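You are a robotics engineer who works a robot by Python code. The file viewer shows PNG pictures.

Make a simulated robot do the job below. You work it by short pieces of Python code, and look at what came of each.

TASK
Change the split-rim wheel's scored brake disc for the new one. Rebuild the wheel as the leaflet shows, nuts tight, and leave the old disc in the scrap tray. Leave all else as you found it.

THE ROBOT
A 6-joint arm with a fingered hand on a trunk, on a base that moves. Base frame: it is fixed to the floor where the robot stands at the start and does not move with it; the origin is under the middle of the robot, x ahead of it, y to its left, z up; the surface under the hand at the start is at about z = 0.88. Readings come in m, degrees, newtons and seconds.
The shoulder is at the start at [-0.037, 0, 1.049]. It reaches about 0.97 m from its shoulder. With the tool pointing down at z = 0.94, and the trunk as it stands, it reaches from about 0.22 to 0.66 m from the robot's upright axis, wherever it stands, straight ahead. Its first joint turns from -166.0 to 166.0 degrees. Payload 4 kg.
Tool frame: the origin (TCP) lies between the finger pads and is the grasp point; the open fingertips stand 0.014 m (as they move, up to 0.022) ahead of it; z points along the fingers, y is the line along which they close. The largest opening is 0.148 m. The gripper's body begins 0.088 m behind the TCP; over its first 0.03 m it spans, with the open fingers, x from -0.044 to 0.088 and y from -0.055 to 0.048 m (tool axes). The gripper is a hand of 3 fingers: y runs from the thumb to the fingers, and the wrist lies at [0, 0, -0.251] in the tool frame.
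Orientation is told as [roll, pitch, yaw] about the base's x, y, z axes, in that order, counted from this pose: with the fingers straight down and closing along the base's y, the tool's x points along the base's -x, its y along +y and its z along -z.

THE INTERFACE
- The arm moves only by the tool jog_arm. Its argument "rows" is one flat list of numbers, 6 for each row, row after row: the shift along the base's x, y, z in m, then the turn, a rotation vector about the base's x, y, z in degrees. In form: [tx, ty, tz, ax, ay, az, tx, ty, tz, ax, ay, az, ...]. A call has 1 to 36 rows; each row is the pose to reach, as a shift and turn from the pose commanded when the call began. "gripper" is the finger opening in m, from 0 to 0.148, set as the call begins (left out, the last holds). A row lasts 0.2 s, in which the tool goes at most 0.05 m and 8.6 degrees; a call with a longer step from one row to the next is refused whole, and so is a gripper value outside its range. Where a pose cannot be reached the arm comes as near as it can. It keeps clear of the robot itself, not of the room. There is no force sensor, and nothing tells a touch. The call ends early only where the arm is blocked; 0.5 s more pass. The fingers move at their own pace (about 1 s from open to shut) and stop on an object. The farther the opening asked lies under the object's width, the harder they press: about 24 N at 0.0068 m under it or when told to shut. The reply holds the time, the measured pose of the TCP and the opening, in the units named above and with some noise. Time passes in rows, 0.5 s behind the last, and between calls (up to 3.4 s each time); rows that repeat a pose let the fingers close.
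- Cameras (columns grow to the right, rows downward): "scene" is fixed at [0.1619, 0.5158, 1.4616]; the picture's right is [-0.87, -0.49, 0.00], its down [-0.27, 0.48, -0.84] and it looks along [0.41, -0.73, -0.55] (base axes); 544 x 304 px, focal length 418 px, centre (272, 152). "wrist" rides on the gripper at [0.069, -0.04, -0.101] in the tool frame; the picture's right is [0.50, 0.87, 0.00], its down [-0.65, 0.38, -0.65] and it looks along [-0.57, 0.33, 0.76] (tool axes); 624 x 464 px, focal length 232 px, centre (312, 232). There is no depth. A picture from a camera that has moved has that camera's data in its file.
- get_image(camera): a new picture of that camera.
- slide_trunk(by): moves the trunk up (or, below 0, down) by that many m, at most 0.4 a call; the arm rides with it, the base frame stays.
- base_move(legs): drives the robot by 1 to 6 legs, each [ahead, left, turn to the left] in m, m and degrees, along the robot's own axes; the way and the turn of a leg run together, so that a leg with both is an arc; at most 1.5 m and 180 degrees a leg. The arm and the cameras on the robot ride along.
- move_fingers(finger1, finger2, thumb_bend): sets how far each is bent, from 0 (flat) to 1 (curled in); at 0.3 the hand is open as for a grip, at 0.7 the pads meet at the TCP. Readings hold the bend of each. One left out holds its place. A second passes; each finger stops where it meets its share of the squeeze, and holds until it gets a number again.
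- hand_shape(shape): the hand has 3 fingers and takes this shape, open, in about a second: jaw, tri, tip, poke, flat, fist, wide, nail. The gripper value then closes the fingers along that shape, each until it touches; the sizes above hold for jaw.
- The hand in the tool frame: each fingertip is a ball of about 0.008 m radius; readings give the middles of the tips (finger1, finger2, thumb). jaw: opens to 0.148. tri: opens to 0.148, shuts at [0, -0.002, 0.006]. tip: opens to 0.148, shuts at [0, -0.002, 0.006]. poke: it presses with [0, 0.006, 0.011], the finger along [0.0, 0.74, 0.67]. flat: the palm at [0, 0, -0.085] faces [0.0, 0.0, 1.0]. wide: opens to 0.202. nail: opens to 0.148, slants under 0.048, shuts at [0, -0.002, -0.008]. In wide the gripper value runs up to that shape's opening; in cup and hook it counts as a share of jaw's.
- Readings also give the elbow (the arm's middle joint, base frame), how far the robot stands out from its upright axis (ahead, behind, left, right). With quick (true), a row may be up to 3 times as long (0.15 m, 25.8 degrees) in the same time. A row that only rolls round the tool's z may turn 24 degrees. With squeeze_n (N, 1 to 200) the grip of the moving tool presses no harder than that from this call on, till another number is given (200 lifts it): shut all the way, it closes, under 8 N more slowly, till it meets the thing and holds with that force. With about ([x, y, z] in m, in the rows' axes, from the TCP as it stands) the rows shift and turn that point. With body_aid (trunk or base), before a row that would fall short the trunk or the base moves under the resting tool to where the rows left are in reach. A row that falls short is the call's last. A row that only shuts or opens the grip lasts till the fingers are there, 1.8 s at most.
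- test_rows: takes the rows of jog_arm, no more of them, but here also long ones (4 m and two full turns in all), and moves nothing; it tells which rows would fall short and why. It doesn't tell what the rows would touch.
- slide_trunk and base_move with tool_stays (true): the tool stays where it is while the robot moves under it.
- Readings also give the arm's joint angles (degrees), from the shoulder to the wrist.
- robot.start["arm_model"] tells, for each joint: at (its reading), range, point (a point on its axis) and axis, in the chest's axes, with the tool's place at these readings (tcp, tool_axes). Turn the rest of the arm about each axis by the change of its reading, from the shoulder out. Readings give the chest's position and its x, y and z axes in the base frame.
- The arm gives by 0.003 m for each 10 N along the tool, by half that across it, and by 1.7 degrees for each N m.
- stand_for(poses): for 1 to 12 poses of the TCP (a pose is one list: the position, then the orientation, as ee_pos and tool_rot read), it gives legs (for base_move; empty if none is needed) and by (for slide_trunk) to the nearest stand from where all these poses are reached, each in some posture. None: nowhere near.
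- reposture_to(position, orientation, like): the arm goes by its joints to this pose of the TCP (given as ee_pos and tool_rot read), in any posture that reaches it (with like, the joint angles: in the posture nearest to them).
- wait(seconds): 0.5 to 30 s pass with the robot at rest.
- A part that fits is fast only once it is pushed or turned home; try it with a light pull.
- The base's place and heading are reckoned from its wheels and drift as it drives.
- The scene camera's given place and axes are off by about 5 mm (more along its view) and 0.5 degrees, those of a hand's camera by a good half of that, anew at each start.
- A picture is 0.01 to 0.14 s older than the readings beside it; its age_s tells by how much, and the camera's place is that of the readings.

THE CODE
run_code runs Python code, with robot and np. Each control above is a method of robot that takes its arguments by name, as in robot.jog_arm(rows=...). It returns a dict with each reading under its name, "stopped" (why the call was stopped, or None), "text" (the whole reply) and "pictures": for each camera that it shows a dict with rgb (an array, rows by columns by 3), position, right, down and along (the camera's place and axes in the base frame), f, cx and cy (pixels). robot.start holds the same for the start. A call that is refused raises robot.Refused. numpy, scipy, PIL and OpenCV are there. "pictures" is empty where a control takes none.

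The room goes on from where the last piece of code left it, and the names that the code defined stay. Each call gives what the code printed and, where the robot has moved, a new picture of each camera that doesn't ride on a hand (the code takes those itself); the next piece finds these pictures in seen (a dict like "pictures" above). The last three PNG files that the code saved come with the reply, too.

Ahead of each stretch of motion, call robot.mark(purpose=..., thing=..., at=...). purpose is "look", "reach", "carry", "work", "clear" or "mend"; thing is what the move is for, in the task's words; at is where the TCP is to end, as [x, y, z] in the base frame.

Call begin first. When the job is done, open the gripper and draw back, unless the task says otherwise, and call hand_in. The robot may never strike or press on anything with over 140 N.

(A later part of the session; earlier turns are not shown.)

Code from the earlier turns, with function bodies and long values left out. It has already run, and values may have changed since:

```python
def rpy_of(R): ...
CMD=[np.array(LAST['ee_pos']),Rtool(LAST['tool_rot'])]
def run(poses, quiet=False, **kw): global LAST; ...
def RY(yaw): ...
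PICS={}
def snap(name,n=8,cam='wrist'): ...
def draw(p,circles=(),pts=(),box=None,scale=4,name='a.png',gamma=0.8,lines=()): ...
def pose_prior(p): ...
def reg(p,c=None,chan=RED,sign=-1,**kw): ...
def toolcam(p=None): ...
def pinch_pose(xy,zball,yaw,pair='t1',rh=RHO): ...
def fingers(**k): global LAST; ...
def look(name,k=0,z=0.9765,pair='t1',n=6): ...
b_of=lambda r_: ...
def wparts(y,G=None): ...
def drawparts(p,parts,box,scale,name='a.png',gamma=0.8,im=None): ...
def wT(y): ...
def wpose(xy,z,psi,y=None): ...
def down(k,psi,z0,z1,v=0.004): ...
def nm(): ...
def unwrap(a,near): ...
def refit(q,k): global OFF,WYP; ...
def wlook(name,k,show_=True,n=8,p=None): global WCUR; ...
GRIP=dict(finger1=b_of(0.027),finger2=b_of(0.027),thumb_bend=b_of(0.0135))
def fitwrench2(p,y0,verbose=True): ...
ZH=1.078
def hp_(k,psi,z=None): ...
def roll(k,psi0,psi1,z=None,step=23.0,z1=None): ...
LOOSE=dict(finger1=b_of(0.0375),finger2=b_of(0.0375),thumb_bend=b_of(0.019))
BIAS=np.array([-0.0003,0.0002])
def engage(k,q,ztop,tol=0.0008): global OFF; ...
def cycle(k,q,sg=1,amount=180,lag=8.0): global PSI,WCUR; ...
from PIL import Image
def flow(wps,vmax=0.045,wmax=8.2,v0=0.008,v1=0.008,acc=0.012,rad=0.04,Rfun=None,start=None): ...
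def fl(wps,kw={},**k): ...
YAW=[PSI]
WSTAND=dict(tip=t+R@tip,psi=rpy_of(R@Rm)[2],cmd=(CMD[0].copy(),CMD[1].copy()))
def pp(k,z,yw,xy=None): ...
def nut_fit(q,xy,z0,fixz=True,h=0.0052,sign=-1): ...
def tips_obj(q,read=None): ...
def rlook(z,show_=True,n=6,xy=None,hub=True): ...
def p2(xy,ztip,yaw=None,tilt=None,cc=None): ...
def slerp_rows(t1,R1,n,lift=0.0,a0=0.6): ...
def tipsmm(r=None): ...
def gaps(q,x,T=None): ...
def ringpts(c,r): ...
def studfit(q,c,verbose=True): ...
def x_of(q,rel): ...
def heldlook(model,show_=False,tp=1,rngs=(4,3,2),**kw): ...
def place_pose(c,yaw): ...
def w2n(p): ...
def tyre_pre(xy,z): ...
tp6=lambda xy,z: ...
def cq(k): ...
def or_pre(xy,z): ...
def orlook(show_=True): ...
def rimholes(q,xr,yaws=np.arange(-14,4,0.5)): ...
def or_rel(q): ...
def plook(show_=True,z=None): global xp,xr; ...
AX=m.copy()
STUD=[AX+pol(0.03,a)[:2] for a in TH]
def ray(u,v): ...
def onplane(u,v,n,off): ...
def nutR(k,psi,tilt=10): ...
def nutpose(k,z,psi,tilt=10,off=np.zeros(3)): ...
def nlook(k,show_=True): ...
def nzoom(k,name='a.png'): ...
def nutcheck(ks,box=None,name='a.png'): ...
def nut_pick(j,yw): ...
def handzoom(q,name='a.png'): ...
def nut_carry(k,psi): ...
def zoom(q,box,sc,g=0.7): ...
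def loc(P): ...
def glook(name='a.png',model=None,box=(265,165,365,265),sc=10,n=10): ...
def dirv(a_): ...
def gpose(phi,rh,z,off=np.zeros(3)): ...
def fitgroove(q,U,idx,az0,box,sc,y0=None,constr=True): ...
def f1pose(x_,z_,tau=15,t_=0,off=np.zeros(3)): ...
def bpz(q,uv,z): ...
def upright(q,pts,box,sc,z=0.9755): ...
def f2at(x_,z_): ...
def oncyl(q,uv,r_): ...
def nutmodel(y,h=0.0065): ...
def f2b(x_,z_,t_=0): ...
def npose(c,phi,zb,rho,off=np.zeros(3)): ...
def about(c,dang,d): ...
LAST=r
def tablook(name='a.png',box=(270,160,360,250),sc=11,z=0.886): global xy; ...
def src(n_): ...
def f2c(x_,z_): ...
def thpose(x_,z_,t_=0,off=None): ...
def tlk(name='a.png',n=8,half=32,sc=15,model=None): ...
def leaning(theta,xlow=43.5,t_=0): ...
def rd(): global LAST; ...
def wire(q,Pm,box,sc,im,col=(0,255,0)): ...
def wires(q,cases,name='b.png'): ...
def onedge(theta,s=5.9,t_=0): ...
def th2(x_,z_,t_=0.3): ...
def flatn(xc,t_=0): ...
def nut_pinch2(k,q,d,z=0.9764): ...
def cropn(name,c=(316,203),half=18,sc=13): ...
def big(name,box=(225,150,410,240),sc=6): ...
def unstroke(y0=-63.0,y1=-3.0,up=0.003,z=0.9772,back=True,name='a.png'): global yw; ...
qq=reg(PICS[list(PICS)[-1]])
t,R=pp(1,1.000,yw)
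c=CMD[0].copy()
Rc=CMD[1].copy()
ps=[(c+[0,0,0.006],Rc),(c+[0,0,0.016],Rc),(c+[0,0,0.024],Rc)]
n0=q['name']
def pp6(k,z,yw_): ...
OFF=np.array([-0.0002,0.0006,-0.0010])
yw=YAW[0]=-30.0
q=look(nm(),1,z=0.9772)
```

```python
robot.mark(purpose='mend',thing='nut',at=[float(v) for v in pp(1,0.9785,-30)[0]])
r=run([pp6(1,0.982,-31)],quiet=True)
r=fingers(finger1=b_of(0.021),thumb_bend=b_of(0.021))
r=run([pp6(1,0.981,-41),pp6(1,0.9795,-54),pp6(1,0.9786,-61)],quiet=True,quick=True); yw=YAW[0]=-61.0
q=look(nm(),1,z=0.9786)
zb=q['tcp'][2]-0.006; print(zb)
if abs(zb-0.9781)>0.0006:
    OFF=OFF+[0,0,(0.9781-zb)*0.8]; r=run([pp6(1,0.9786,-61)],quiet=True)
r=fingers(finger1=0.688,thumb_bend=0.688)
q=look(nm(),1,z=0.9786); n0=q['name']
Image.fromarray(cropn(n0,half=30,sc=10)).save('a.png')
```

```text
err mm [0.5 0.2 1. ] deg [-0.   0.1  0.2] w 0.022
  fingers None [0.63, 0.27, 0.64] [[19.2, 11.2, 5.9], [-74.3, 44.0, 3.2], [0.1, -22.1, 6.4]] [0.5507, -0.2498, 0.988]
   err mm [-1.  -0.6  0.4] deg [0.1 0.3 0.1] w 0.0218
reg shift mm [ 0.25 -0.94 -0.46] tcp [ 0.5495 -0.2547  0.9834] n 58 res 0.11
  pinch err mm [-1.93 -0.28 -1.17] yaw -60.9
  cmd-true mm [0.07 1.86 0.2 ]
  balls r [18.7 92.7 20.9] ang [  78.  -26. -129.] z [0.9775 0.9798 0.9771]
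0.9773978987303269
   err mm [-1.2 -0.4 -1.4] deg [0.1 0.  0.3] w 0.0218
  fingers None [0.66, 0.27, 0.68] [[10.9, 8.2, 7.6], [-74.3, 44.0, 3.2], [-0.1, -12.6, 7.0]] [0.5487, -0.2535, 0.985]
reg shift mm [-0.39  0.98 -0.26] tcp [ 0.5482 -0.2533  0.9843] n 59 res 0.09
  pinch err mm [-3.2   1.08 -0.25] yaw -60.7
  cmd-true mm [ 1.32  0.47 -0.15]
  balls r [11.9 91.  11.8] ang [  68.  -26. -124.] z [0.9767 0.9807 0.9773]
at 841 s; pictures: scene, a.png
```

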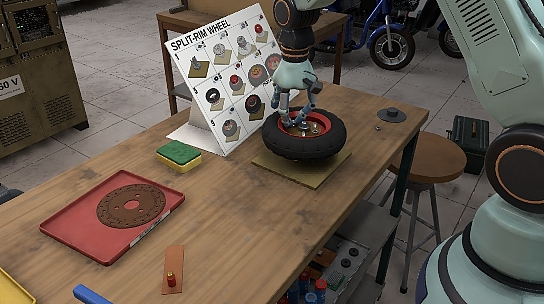

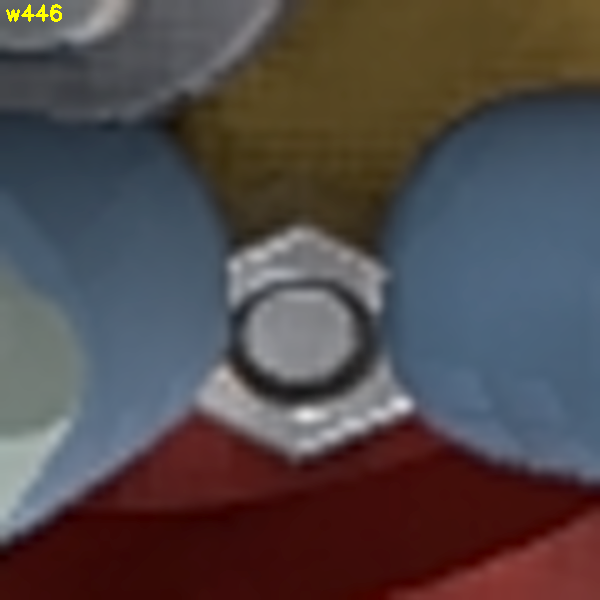

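```python
OFF=OFF+[0.0006,-0.0002,0]
r=run([pp6(1,0.9786,y_) for y_ in (-57,-51,-44,-37,-31)],quiet=True); yw=YAW[0]=-31.0; print(tipsmm())
q=look(nm(),1,z=0.9786)
Image.fromarray(np.hstack([cropn(n_,half=30,sc=10) for n_ in (n0,q['name'])])).save('a.png')
```

```text
err mm [-1.5  0.2  0.4] deg [ 0.   0.2 -0.2] w 0.0114
[[11.7, 8.6, 7.3], [-74.3, 44.0, 3.2], [-0.7, -15.7, 8.1]]
reg shift mm [-0.36 -0.38  0.08] tcp [ 0.5499 -0.2502  0.9851] n 57 res 0.1
  pinch err mm [-2.6   0.33  0.51] yaw -31.2
  cmd-true mm [ 1.08  0.13 -0.91]
  balls r [13.6 91.7 13.8] ang [ 96.   4. -95.] z [0.9778 0.9815 0.977 ]
at 842 s; pictures: scene, a.png
```

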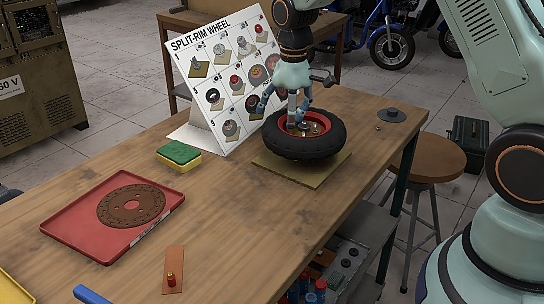

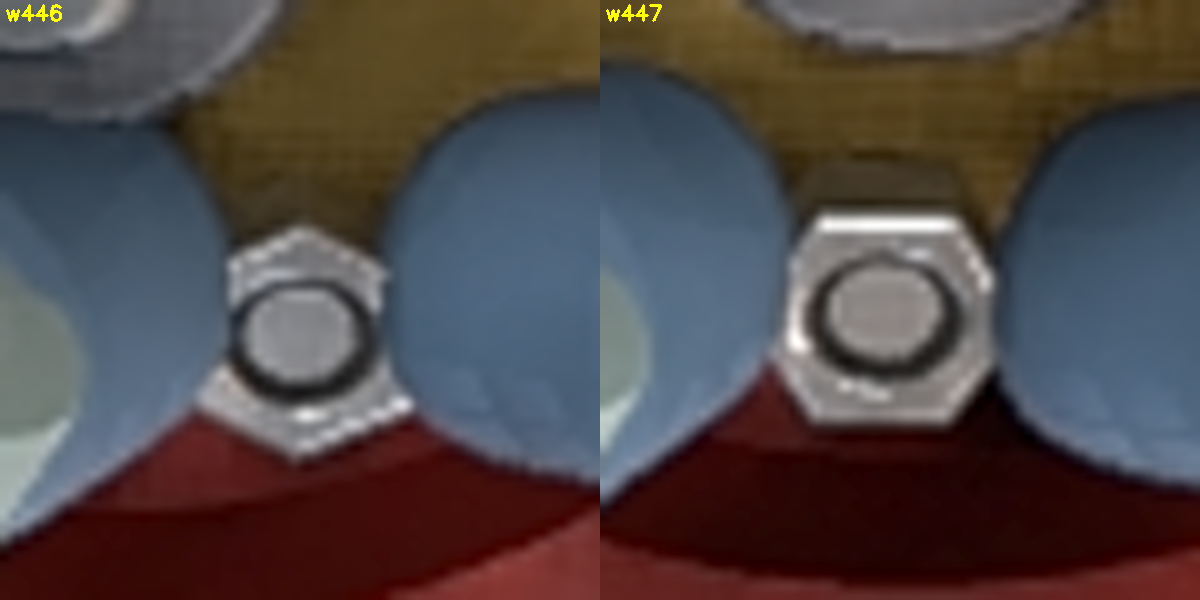

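```python
print('BIAS',BIAS)
for k_,p_ in PICS.items():
    r_0=p_.get('read') or {}
    if 'time_s' in r_0 and 325<r_0['time_s']<346 and k_.startswith('w'):
        print(k_,r_0['time_s'],r_0['ee_pos'],r_0['tool_rot'],r_0['bend'],tipsmm(r_0),r_0.get('robot x, y, heading'),r_0.get('trunk travel left (down, up)'))
```

```text
BIAS [-0.0003  0.0002]
w136 325.1 [0.5392, -0.2557, 1.077] [0.3, 0.2, 48.1] [0.54, 0.54, 0.64] [[33.7, 19.3, 5.1], [-32.1, 19.7, 6.5], [-0.2, -19.0, 5.3]] [0.0755, -0.0615, 0.4] [-0.299, 0.018]
w137 328.0 [0.54, -0.2543, 1.1035] [0.1, 0.2, -141.9] [0.54, 0.54, 0.64] [[33.7, 19.3, 5.1], [-32.1, 19.7, 6.5], [-0.2, -19.0, 5.3]] [0.0755, -0.0615, 0.4] [-0.299, 0.018]
w138 331.0 [0.5405, -0.2535, 1.0771] [0.1, 0.0, 46.5] [0.54, 0.54, 0.64] [[33.7, 19.3, 5.1], [-32.1, 19.7, 6.5], [-0.2, -19.0, 5.3]] [0.0755, -0.0615, 0.4] [-0.299, 0.018]
w139 331.0 [0.5405, -0.2535, 1.0771] [0.1, 0.0, 46.5] [0.54, 0.54, 0.64] [[33.7, 19.3, 5.1], [-32.1, 19.7, 6.5], [-0.2, -19.0, 5.3]] [0.0755, -0.0615, 0.4] [-0.299, 0.018]
w140 332.6 [0.5404, -0.2536, 1.0772] [0.1, -0.1, 36.4] [0.6, 0.6, 0.67] [[23.4, 13.7, 6.4], [-23.4, 13.8, 5.8], [0.1, -13.5, 5.6]] [0.0755, -0.0615, 0.4] [-0.299, 0.018]
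w141 337.8 [0.5243, 0.328, 1.0144] [0.1, -0.3, -0.2] [0.6, 0.6, 0.67] [[23.1, 13.7, 4.5], [-22.7, 14.6, 5.1], [0.1, -13.5, 5.6]] [0.0755, -0.0615, 0.4] [-0.299, 0.018]
w142 339.2 [0.5231, 0.328, 0.9918] [-1.9, 0.4, -0.4] [0.6, 0.6, 0.67] [[23.1, 13.7, 4.5], [-22.7, 14.6, 5.1], [0.1, -13.5, 5.6]] [0.0755, -0.0615, 0.4] [-0.299, 0.018]
w143 340.9 [0.5231, 0.328, 0.9914] [-1.9, 0.4, -0.4] [0.54, 0.54, 0.64] [[33.2, 18.6, 6.2], [-33.5, 18.6, 6.3], [0.0, -19.5, 6.1]] [0.0755, -0.0615, 0.4] [-0.299, 0.018]
at 842 s; pictures: none, as the robot has not moved
```

```python
WS=w2n(WSTAND['tip']); print(WS)
robot.mark(purpose='reach',thing='wrench',at=[float(WS[0]),float(WS[1]),0.991])
r=fingers(finger1=LOOSE['finger1'],thumb_bend=0.63)
c=CMD[0].copy(); y0=YAW[0]
r=fl([(c+[0,0,0.035],y0,0.02),(np.r_[c[0]-0.01,c[1]+0.06,1.06],y0-12),(np.r_[WS[0],WS[1]-0.05,1.07],-172),(np.r_[WS,1.03],-179.6,0.025)],vmax=0.06,wmax=16,v0=0.006,v1=0.008,acc=0.016,rad=0.04,kw=dict(quick=True))
r=fingers(**LOOSE)
p=snap(nm(),8); t,R=pose_prior(p)
WCUR=fitwrench2(p,np.array([0,0,45,0,0,0.])); tip,Rm=wT(WCUR)
print('tip',t+R@tip,'lean',np.degrees((R@Rm)[:2,2]),'psi',rpy_of(R@Rm),'cmd-prior',CMD[0]-t)
drawparts(toolcam(p),wparts(WCUR),(180,30,460,290),4);
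```

```text
[0.52270288 0.33320847]
  fingers None [0.54, 0.27, 0.63] [[32.9, 19.1, 6.2], [-74.3, 44.0, 3.2], [0.0, -21.9, 5.9]] [0.5507, -0.2502, 0.9856]
   err mm [-0.2  1.1  0.4] deg [-0.4  0.1  0.2] w 0.0366
   rows 16 t 847.2 pos [0.5225, 0.3343, 1.0304] rot [0.4, -0.1, -179.4] bend [0.54, 0.27, 0.63] q7 133.5
  fingers None [0.54, 0.47, 0.64] [[32.9, 19.1, 6.2], [-41.8, 23.7, 9.4], [0.0, -18.5, 6.2]] [0.5226, 0.3339, 1.0306]
  wrench [-2.48  1.19 46.99  0.35  0.16  0.3 ] tip [ -2.2   0.5 152. ] 192 53 52 res 0.15
tip [0.52039494 0.33242142 0.87841959] lean [0.07401565 0.0507853 ] psi [  -0.05032447    0.0743298  -179.64401827] cmd-prior [-0.00009294 -0.00059071 -0.00039923]
at 848 s; pictures: scene, a.png
```

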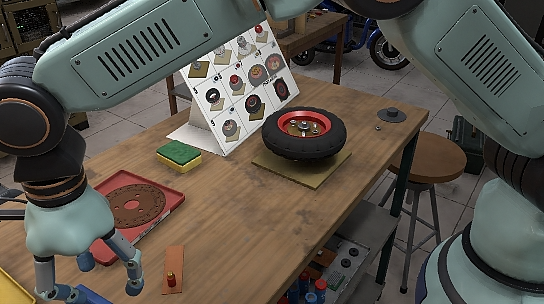

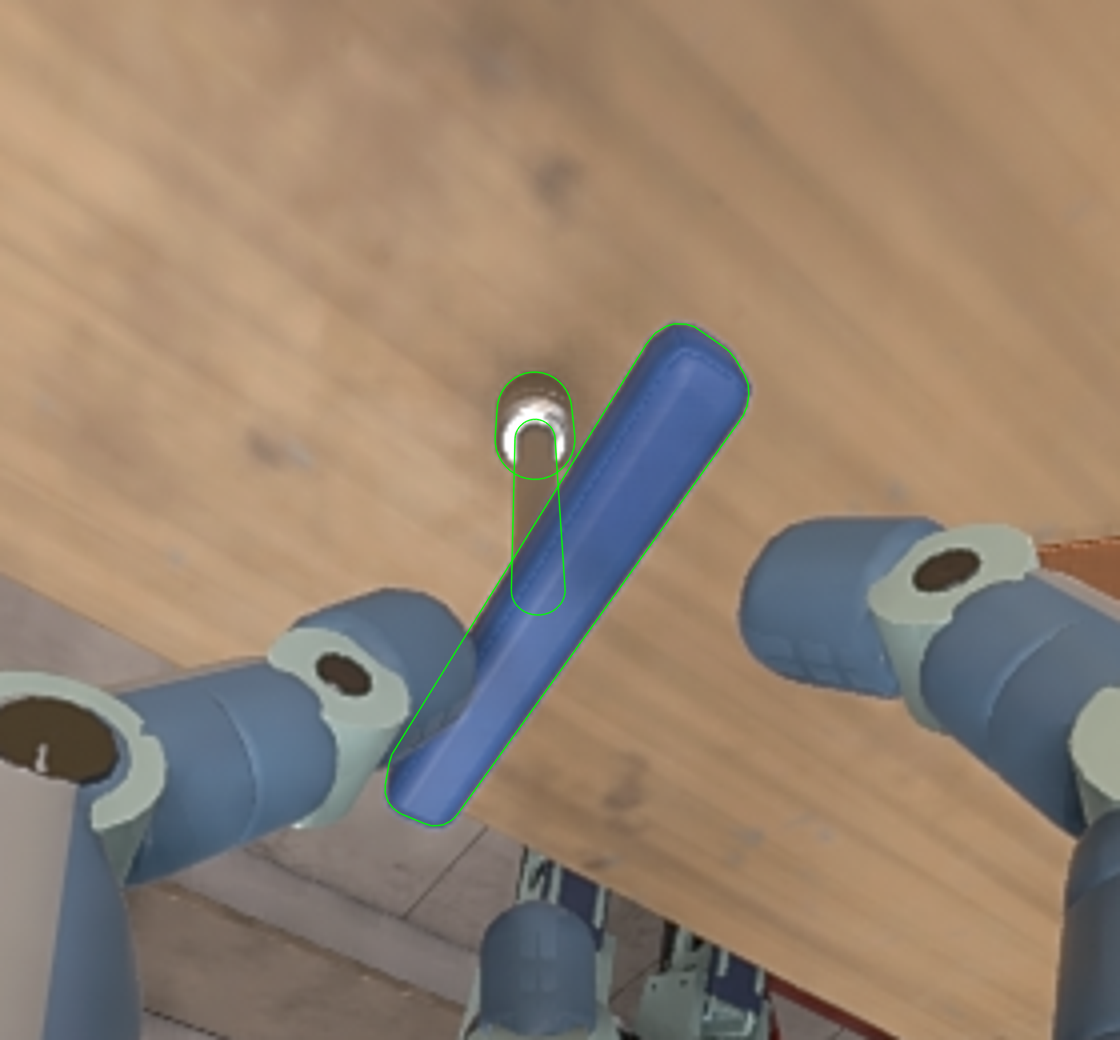

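```python
bar=t+R@WCUR[:3]*1e-3; off=(CMD[0]-t)*0.6; print(bar)
tg=np.r_[bar[:2]+off[:2],0.9905]; R=RY(-179.6)
r=run([(np.r_[tg[:2],z_],R) for z_ in (1.021,1.009,0.998,0.9925,0.9905)],quiet=True); print(tipsmm(),LAST['bend'])
p=snap(nm(),6); WCUR=fitwrench2(p,np.array([0,0,6.5,0,0,0.]))
if abs(WCUR[1])<2.0 and abs(WCUR[0])<4 and 4.5<WCUR[2]<8.5:
    r=fingers(**GRIP)
    p=snap(nm(),6); WCUR=fitwrench2(p,WCUR); t,R=pose_prior(p); tip,Rm=wT(WCUR); print('tip',t+R@tip,'lean',np.degrees((R@Rm)[:2,2]))
drawparts(toolcam(p),wparts(WCUR),(180,30,460,320),3);
```

```text
[0.52025929 0.33232835 0.98341946]
   err mm [ 0.8 -0.1  1.2] deg [-0.3  0.1  0.2] w 0.0352
[[32.9, 19.1, 6.2], [-32.2, 18.2, 5.8], [0.0, -18.5, 6.2]] [0.54, 0.54, 0.64]
  wrench [-0.26 -0.47  9.12  0.53  0.01  0.16] tip [ -0.2  -1.4 114.1] 253 42 59 res 0.1
at 850 s; pictures: scene, a.png
```

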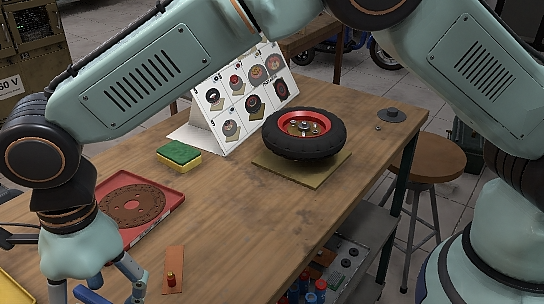

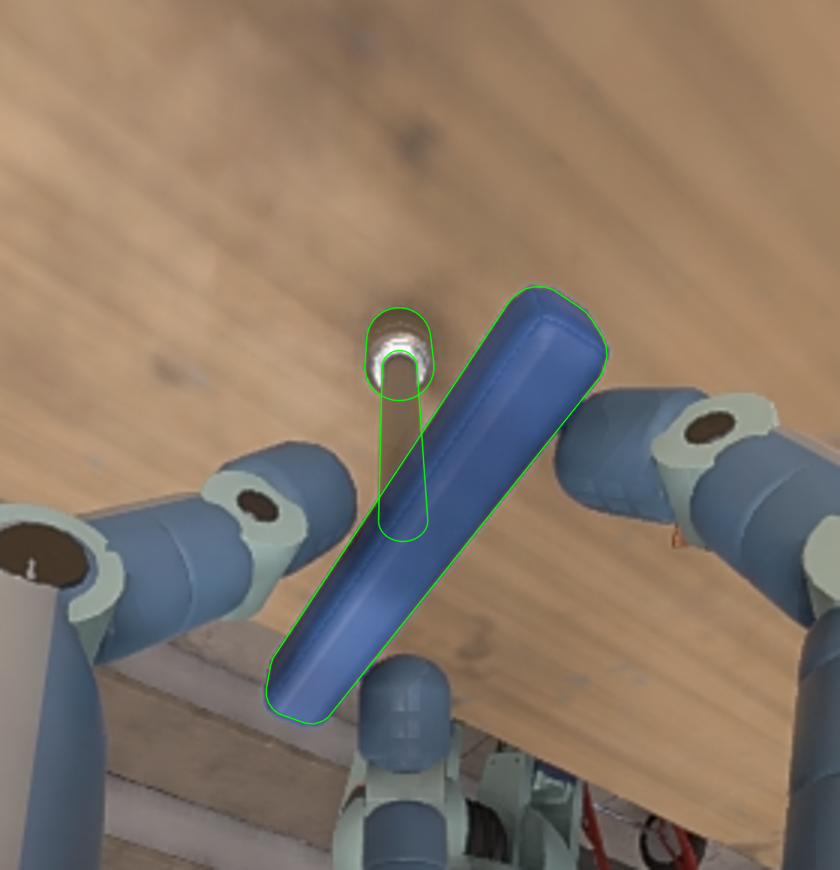

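```python
r=run([(CMD[0]+[0,0,-0.003],CMD[1])],quiet=True)
r=fingers(**GRIP)
p=snap(nm(),6); WCUR=fitwrench2(p,np.array([0,0,6.2,0,0,0.])); t,R=pose_prior(p); tip,Rm=wT(WCUR); T0=t+R@tip; print('tip',T0,'lean',np.degrees((R@Rm)[:2,2]))
def wflow(wps,start,**k):
    return flow(wps,Rfun=lambda o:wpose(o[:2],o[2],o[3]),start=start,**k)
if abs(WCUR[1])<2.0 and 4<WCUR[2]<8.5 and abs(WCUR[3])<3:
    WYP=WCUR.copy(); OFF=np.r_[(CMD[0]-t)[:2],0]; PSI=-243.3; z0=T0[2]+(CMD[0]-t)[2]
    robot.mark(purpose='carry',thing='wrench',at=[float(STUD[1][0]),float(STUD[1][1]),1.08])
    ps=wflow([([*T0[:2],0.93],-179.6,0.02),([0.52,0.15,1.02],-200),([STUD[1][0],STUD[1][1],1.02],PSI),([*STUD[1],0.986],PSI,0.012)],[*T0[:2],z0,-179.6],v0=0.006,v1=0.004,acc=0.010,rad=0.05)
    print(len(ps)); r=run(ps,quiet=True); YAW[0]=PSI
    q=wlook(nm(),1)
```

```text
err mm [ 1.8  1.1 -0.6] deg [-0.3  0.1  0.2] w 0.0352
  fingers None [0.6, 0.59, 0.66] [[22.8, 13.4, 6.2], [-22.9, 15.1, 5.4], [-0.3, -14.4, 6.4]] [0.522, 0.333, 0.9866]
  wrench [-0.3   0.33  4.45  1.09 -0.18 -0.41] tip [ -0.7  -1.7 109.4] 239 40 61 res 0.11
tip [0.52055949 0.33345554 0.87753649] lean [-0.27252265  0.72768225]
21
   err mm [-1.  -1.9  0.3] deg [ 0.3 -0.   0.1] w 0.0207
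reg shift mm [-0.45 -0.11  0.07] tcp [ 0.5424 -0.2528  1.0949] n 57 res 0.09
  wrench [ 0.05  0.36  4.03  0.93 -1.37 -0.51] tip [ -2.5  -1.3 109. ] 240 37 60 res 0.15
  socket-stud mm [-3.66 -0.45] z 0.9859 lean [-0.6  1.2] psi 117.0 cmd-true [1.5 1.9 0.5] bend [0.6, 0.6, 0.66]
at 856 s; pictures: scene, a.png
```

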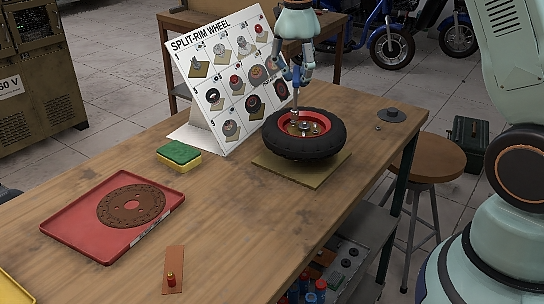

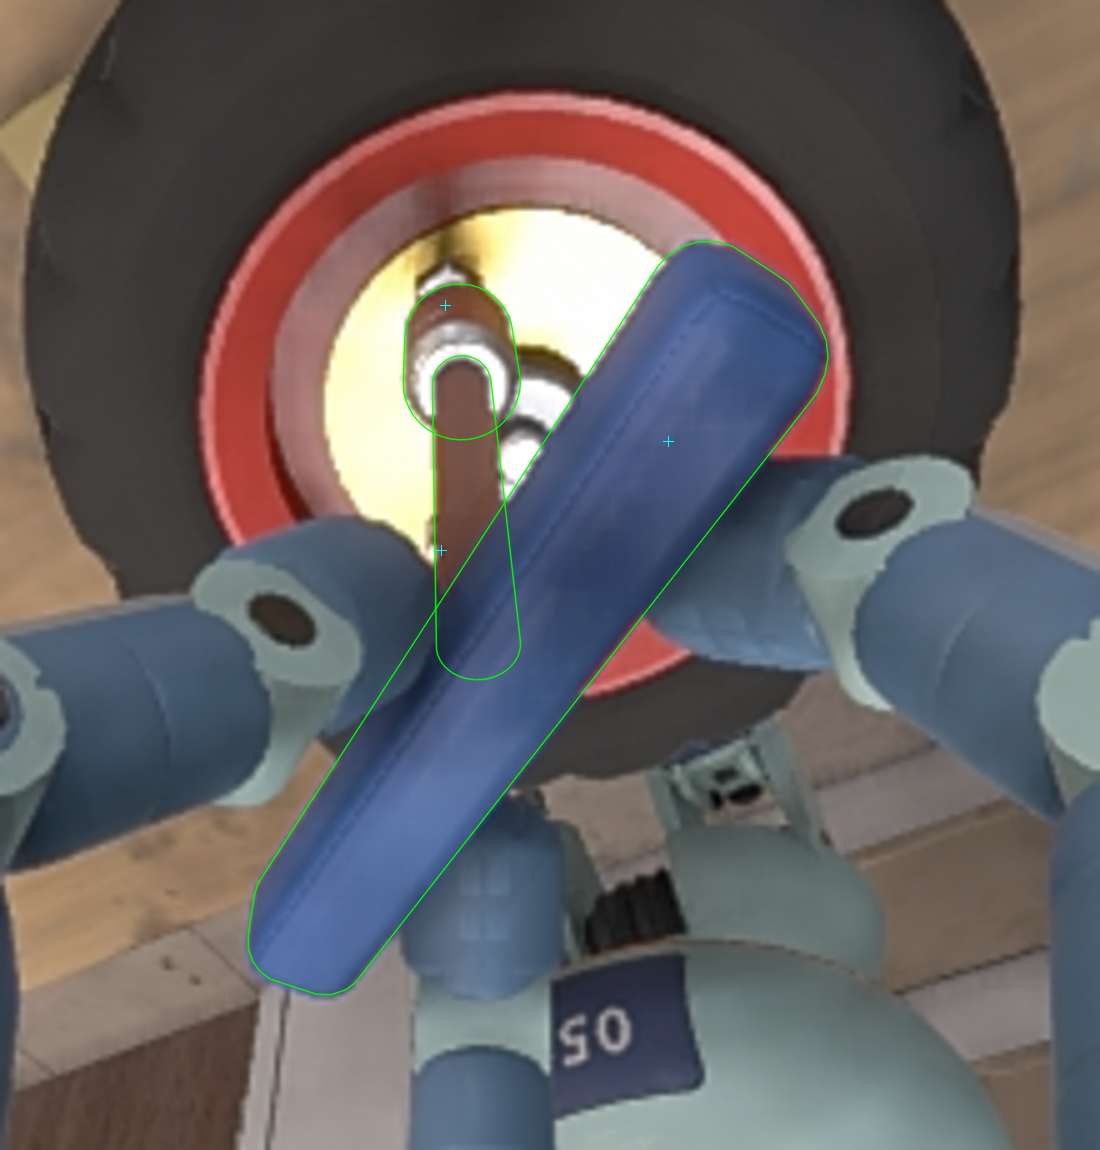

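```python
q,ok=engage(1,q,0.9775)
if ok:
    refit(q,1); zc=q['tip'][2]; dz=(CMD[0]-q['tcp'])[2]
    r=run(down(1,PSI,zc+dz,0.9695+dz,v=0.003),quiet=True)
q=wlook(nm(),1)
```

```text
reg shift mm [-0.88  0.26 -0.24] tcp [ 0.5446 -0.2504  1.0888] n 61 res 0.09
  wrench [ 0.04  0.39  4.09  0.98 -1.36 -0.47] tip [ -2.5  -1.4 109. ] 240 38 60 res 0.15
  socket-stud mm [-0.31 -0.1 ] z 0.9797 lean [0.  0.2] psi 116.8 cmd-true [1.5 2.5 0.2] bend [0.6, 0.6, 0.66]
reg shift mm [-0.48  0.52 -1.31] tcp [ 0.5442 -0.2481  1.0855] n 61 res 0.1
  wrench [ 0.05  0.38  3.63  1.15 -0.91 -0.54] tip [ -1.6  -1.7 108.6] 239 39 59 res 0.14
  socket-stud mm [0.09 1.22] z 0.9769 lean [ 0.4 -0.4] psi 116.9 cmd-true [ 1.9  0.3 -0.7] bend [0.6, 0.6, 0.66]
reg shift mm [-1.31  0.41 -0.35] tcp [ 0.5444 -0.2489  1.0857] n 63 res 0.1
  wrench [ 0.11  0.21  3.23  0.95 -0.57 -0.67] tip [ -0.9  -1.5 108.2] 240 39 61 res 0.14
  socket-stud mm [ 0.52 -0.17] z 0.9775 lean [ 0.4 -0.7] psi 117.1 cmd-true [ 1.3  0.1 -0.9] bend [0.6, 0.6, 0.66]
NOT ENGAGED
reg shift mm [-1.32  0.4  -0.36] tcp [ 0.5444 -0.2489  1.0857] n 63 res 0.1
  wrench [ 0.12  0.21  3.23  0.95 -0.55 -0.67] tip [ -0.9  -1.5 108.2] 239 39 61 res 0.14
  socket-stud mm [ 0.52 -0.2 ] z 0.9775 lean [ 0.4 -0.8] psi 117.1 cmd-true [ 1.3  0.1 -0.9] bend [0.6, 0.6, 0.66]
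at 860 s; pictures: scene, a.png
```

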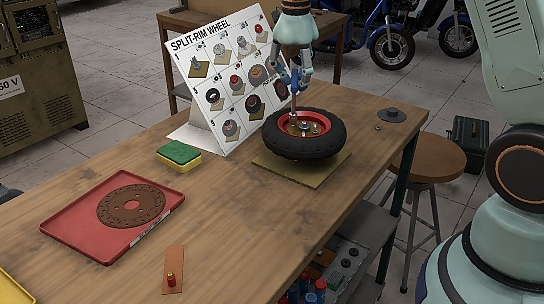

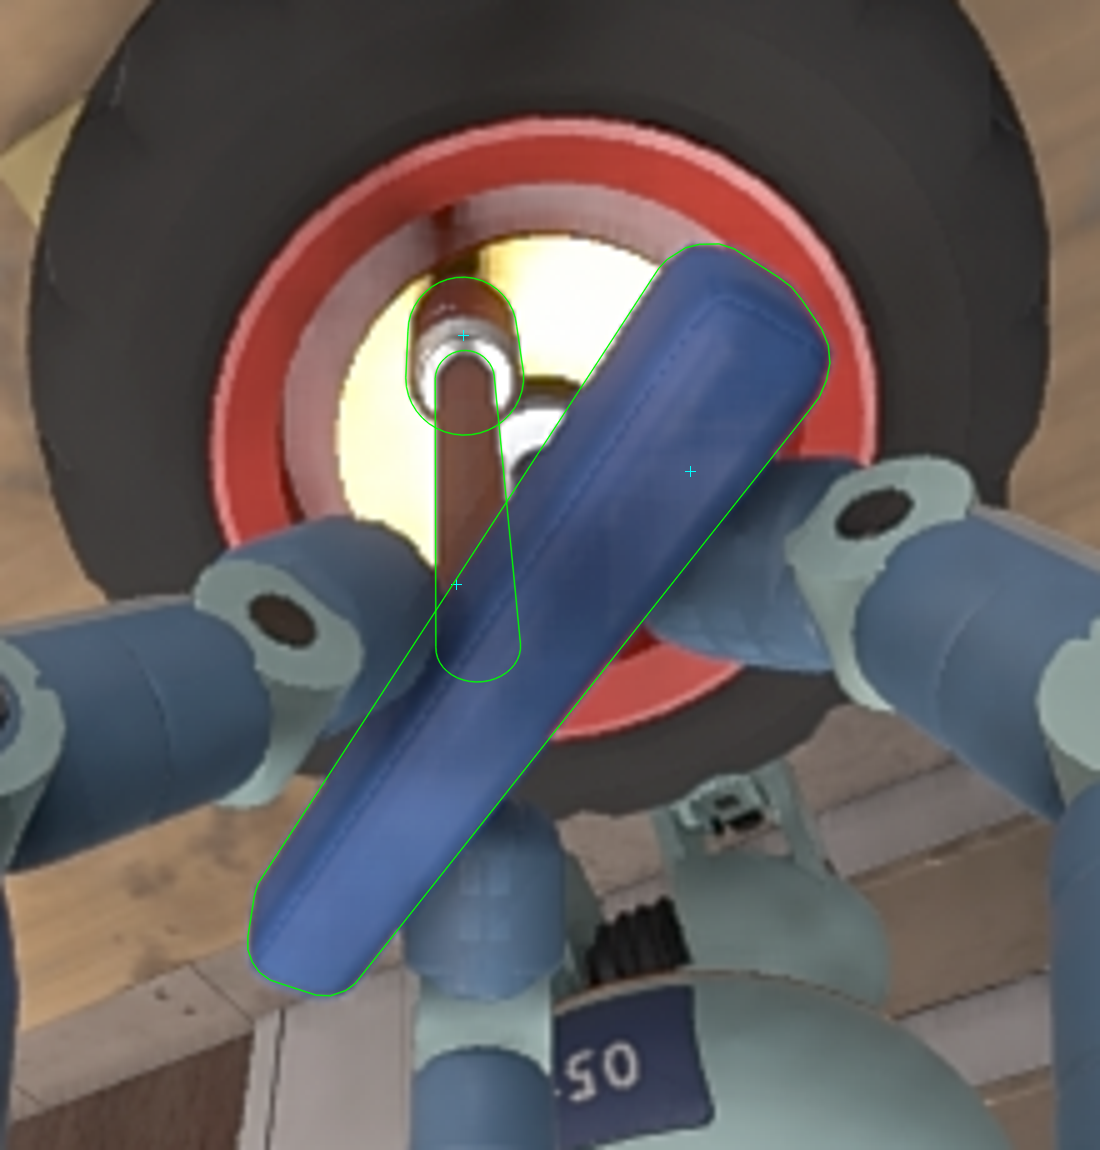

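```python
robot.mark(purpose='work',thing='nut',at=[float(STUD[1][0]),float(STUD[1][1]),1.078])
refit(q,1); dz=(CMD[0]-q['tcp'])[2]; print(OFF,dz)
NXY1=STUD[1]+[-0.0003,-0.0006]
ps=[wpose(NXY1,0.9785,PSI-3),wpose(NXY1,0.9765,PSI-6)]+[wpose(NXY1+0.0006*dirv(90*i)[:2],0.976,PSI-6+3*i) for i in range(1,7)]
r=run(ps,quiet=True); PSI=PSI+12
q=wlook(nm(),1)
```

```text
[0.00129129 0.00007041 0.        ] -0.0009182281736828113
   err mm [-0.9 -0.   0.1] deg [-0.  -0.1 -0.1] w 0.026
reg shift mm [ 0.16  0.2  -0.77] tcp [ 0.5444 -0.2513  1.0838] n 52 res 0.11
  wrench [ 3.22 -1.95  3.64 -0.36 -2.97  5.03] tip [ -2.2  -1.5 108.5] 258 36 58 res 0.16
  socket-stud mm [-1.06 -0.21] z 0.9753 lean [-2.4  1.2] psi 122.8 cmd-true [0.7 0.7 0.4] bend [0.58, 0.58, 0.67]
at 862 s; pictures: scene, a.png
```

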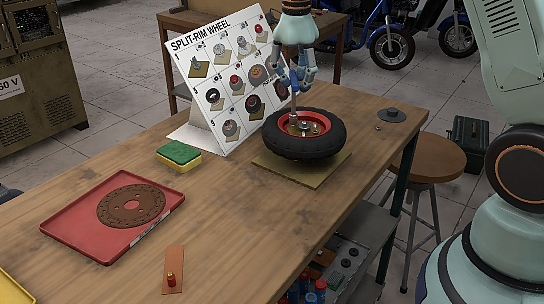

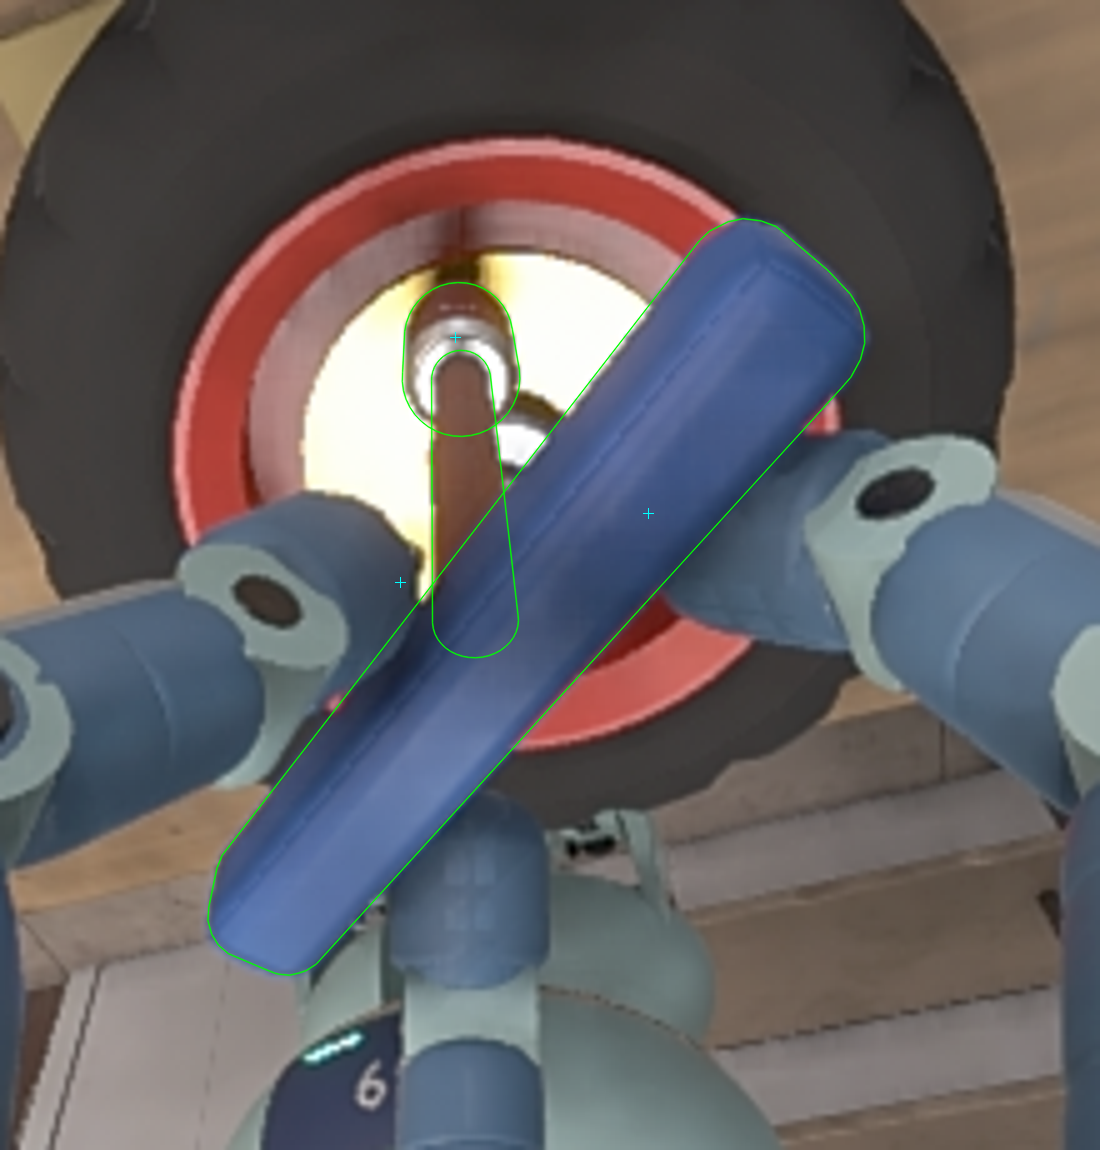

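```python
WYP=q['y'].copy(); WYP[5]=2.0; OFF=np.r_[(CMD[0]-q['tcp'])[:2],0]; PSI=unwrap(q['psi'],PSI)-2.5
NXY1=STUD[1]+[-0.0006,-0.0003]
r=run([wpose(NXY1,z_,PSI) for z_ in (0.9745,0.972,0.9695,0.9682)],quiet=True)
q=wlook(nm(),1)
```

```text
err mm [ 0.4 -0.4  0.1] deg [ 0.1  0.  -0.1] w 0.0193
reg shift mm [-0.73 -0.54 -0.57] tcp [ 0.5413 -0.2488  1.0759] n 53 res 0.1
  wrench [ 3.48  0.61  4.42  0.42 -3.42  6.42] tip [ -2.7  -0.5 109.2] 240 37 57 res 0.15
  socket-stud mm [-0.76 -0.23] z 0.9666 lean [0.6 0.9] psi 115.9 cmd-true [-0.1  0.6  0.8] bend [0.65, 0.59, 0.65]
at 863 s; pictures: scene, a.png
```

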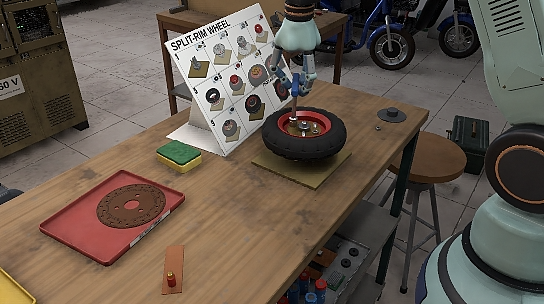

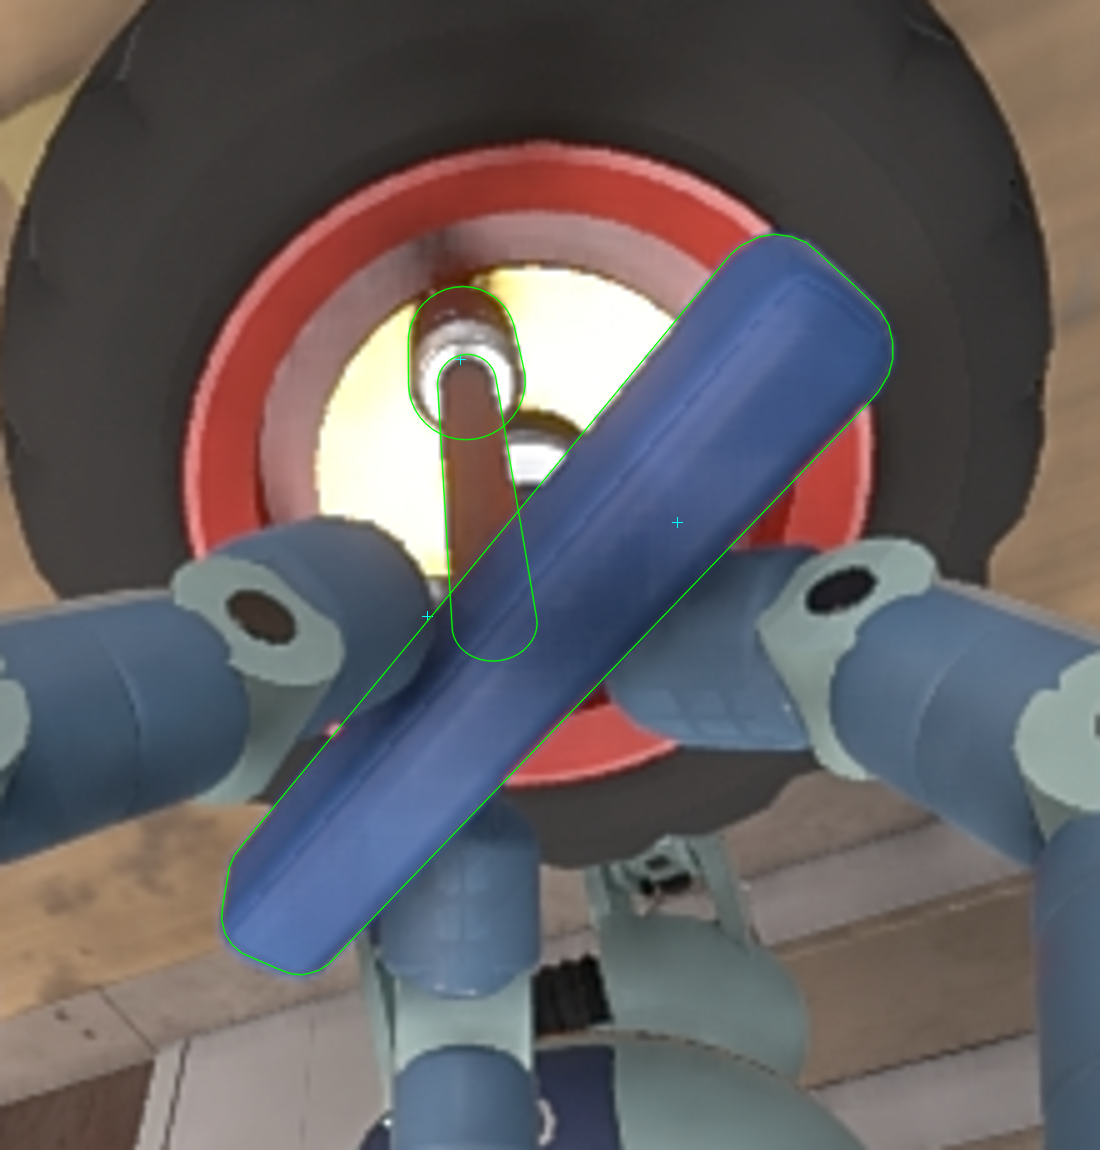

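```python
robot.mark(purpose='work',thing='nut',at=[float(STUD[1][0]),float(STUD[1][1]),1.078])
r=fingers(**LOOSE)
OFF=np.r_[(CMD[0]-q['tcp'])[:2]*0.7+[-0.0005,-0.0002],0]; PSI=unwrap(q['psi'],PSI); a0=PSI
r=run([hp_(1,PSI+2,ZH-0.0005)],quiet=True)
r=run(roll(1,PSI+2,PSI+30,step=8),quiet=True); PSI+=30
WCUR=np.array([0,0,6,0,0,8.]); q=wlook(nm(),1); print('turned',unwrap(q['psi'],PSI)-a0,'lag',PSI-unwrap(q['psi'],PSI))
```

```text
fingers None [0.54, 0.54, 0.64] [[31.7, 20.1, 4.8], [-32.4, 18.5, 6.2], [-0.8, -18.6, 6.1]] [0.5417, -0.2485, 1.0772]
   err mm [ 1.2 -0.2 -0.5] deg [0.  0.4 0. ] w 0.035
   err mm [-0.  -1.2 -0.4] deg [-0.1 -0.  -0.3] w 0.0375
reg shift mm [-0.67 -0.19 -0.41] tcp [ 0.543  -0.2518  1.0781] n 60 res 0.11
  wrench [  2.55  -5.74   4.99 -10.97  -1.34  22.46] tip [ -3.7  13.3 108.1] 227 7 10 res 0.16
  socket-stud mm [-12.12 -10.44] z 0.9700 lean [-8.7 -6.7] psi 123.1 cmd-true [ 1.   1.7 -0.1] bend [0.54, 0.54, 0.64]
turned 7.224517158851995 lag 22.775482841148005
at 866 s; pictures: scene, a.png
```

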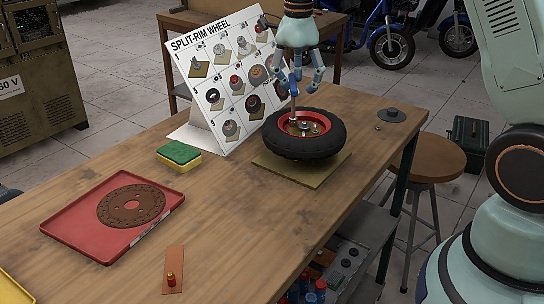

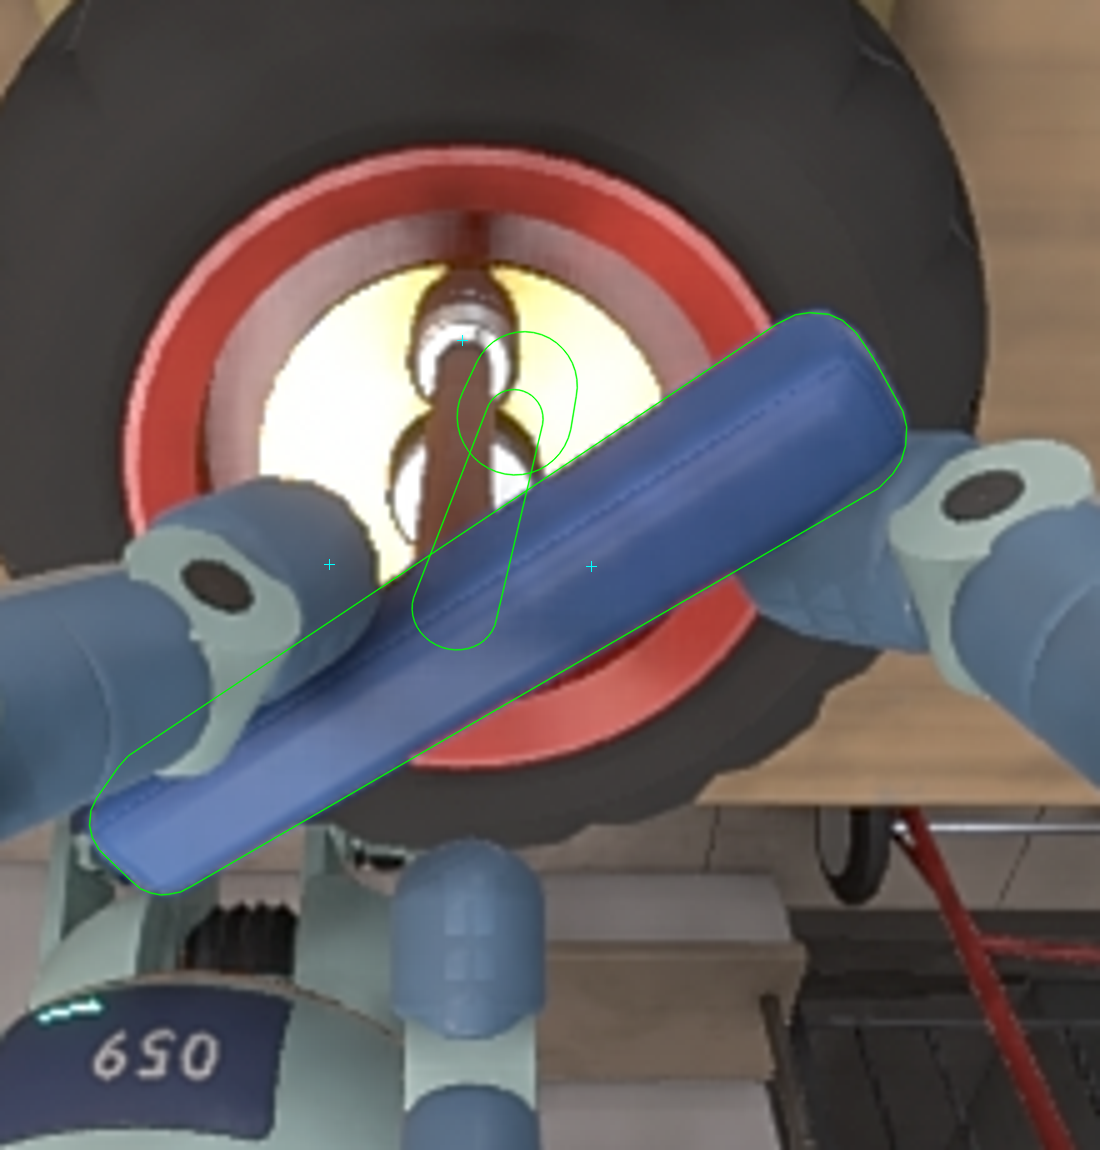

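```python
r=run(roll(1,PSI,-270,step=10),quiet=True); PSI=-270.0
WCUR=np.array([0,0,6,0,0,-8.]); q=wlook(nm(),1); print('wrench psi',unwrap(q['psi'],PSI),'lag',PSI-unwrap(q['psi'],PSI))
```

```text
err mm [-1.4  0.1  0.7] deg [ 0.   0.1 -0.2] w 0.0338
reg shift mm [ 0.34 -0.23 -0.98] tcp [ 0.5431 -0.2506  1.0775] n 63 res 0.09
  wrench [  1.14  -2.32   6.23  -0.82  -0.88 -10.31] tip [ -0.3  -0.7 111.2] 243 36 56 res 0.19
  socket-stud mm [-0.94  0.11] z 0.9663 lean [-0.9  0.8] psi 100.2 cmd-true [1.  0.5 0.5] bend [0.54, 0.54, 0.64]
wrench psi -259.84176257399906 lag -10.158237426000937
at 868 s; pictures: scene, a.png
```

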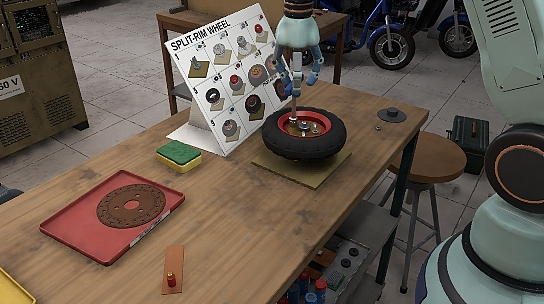

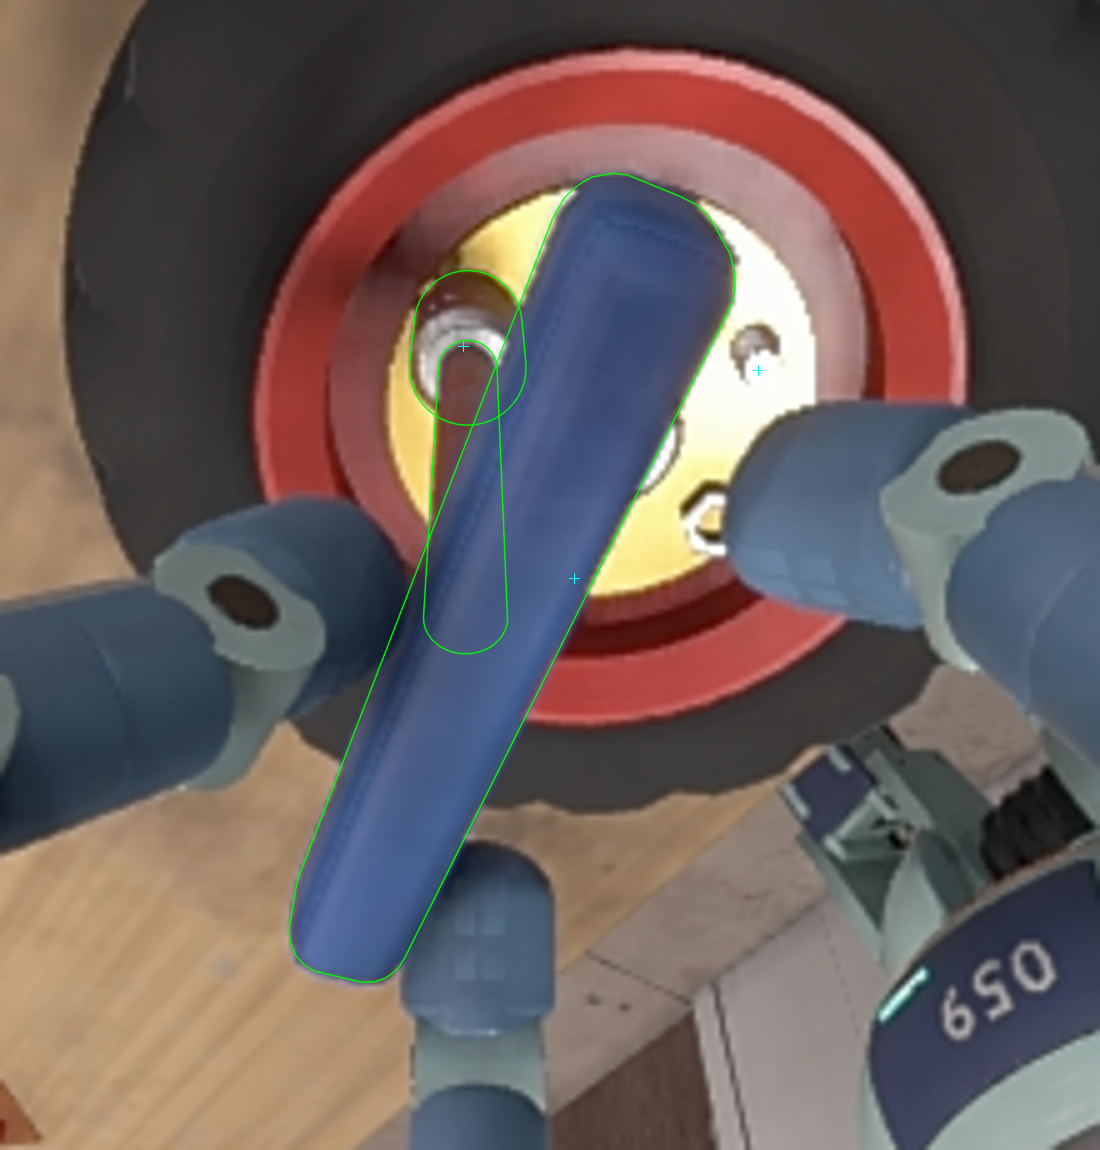

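```python
TURNED={0:0.0,1:0.0,2:0.0}; TURNED[1]=-13.0
OFF=np.array([0.0003,0.0004,0]); 
q2=cycle(1,q,sg=-1,amount=186,lag=9.0)
if q2 is not None: q=q2
print(PSI,TURNED)
```

```text
above: bar [-0.3 -1.3] yaw -0.1 z 0.9668 | end: bar [-0.8 -4.3  6.3] lag -5.8 z 0.9663 turned -199 t 874.6
-272 {0: 0.0, 1: np.float64(-199.47560925562138), 2: 0.0}
at 875 s; pictures: scene
```

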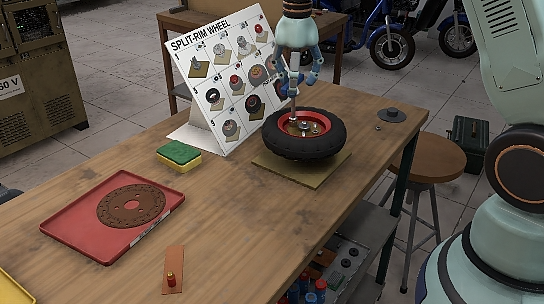

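```python
r=run(roll(1,PSI,-60)+[hp_(1,-50),hp_(1,-42),hp_(1,-35)],quiet=True); PSI=-35.0
WCUR=np.array([0,0,6,0,0,12.]); q=wlook(nm(),1); print('wrench psi',unwrap(q['psi'],PSI),'lag',PSI-unwrap(q['psi'],PSI))
```

```text
err mm [-0.2  0.5 -0.5] deg [-0.1 -0.2  0.2] w 0.036
reg shift mm [-0.01 -0.54  0.24] tcp [ 0.5456 -0.2507  1.0781] n 64 res 0.09
  wrench [ 1.96 -3.21  5.8  -1.34  0.28 11.34] tip [  2.2  -0.7 110.8] 238 43 59 res 0.15
  socket-stud mm [-0.79  0.12] z 0.9673 lean [0.9 1.1] psi -46.2 cmd-true [-0.8  0.7 -0.1] bend [0.54, 0.54, 0.64]
wrench psi -46.164636271854846 lag 11.164636271854846
at 878 s; pictures: scene, a.png
```

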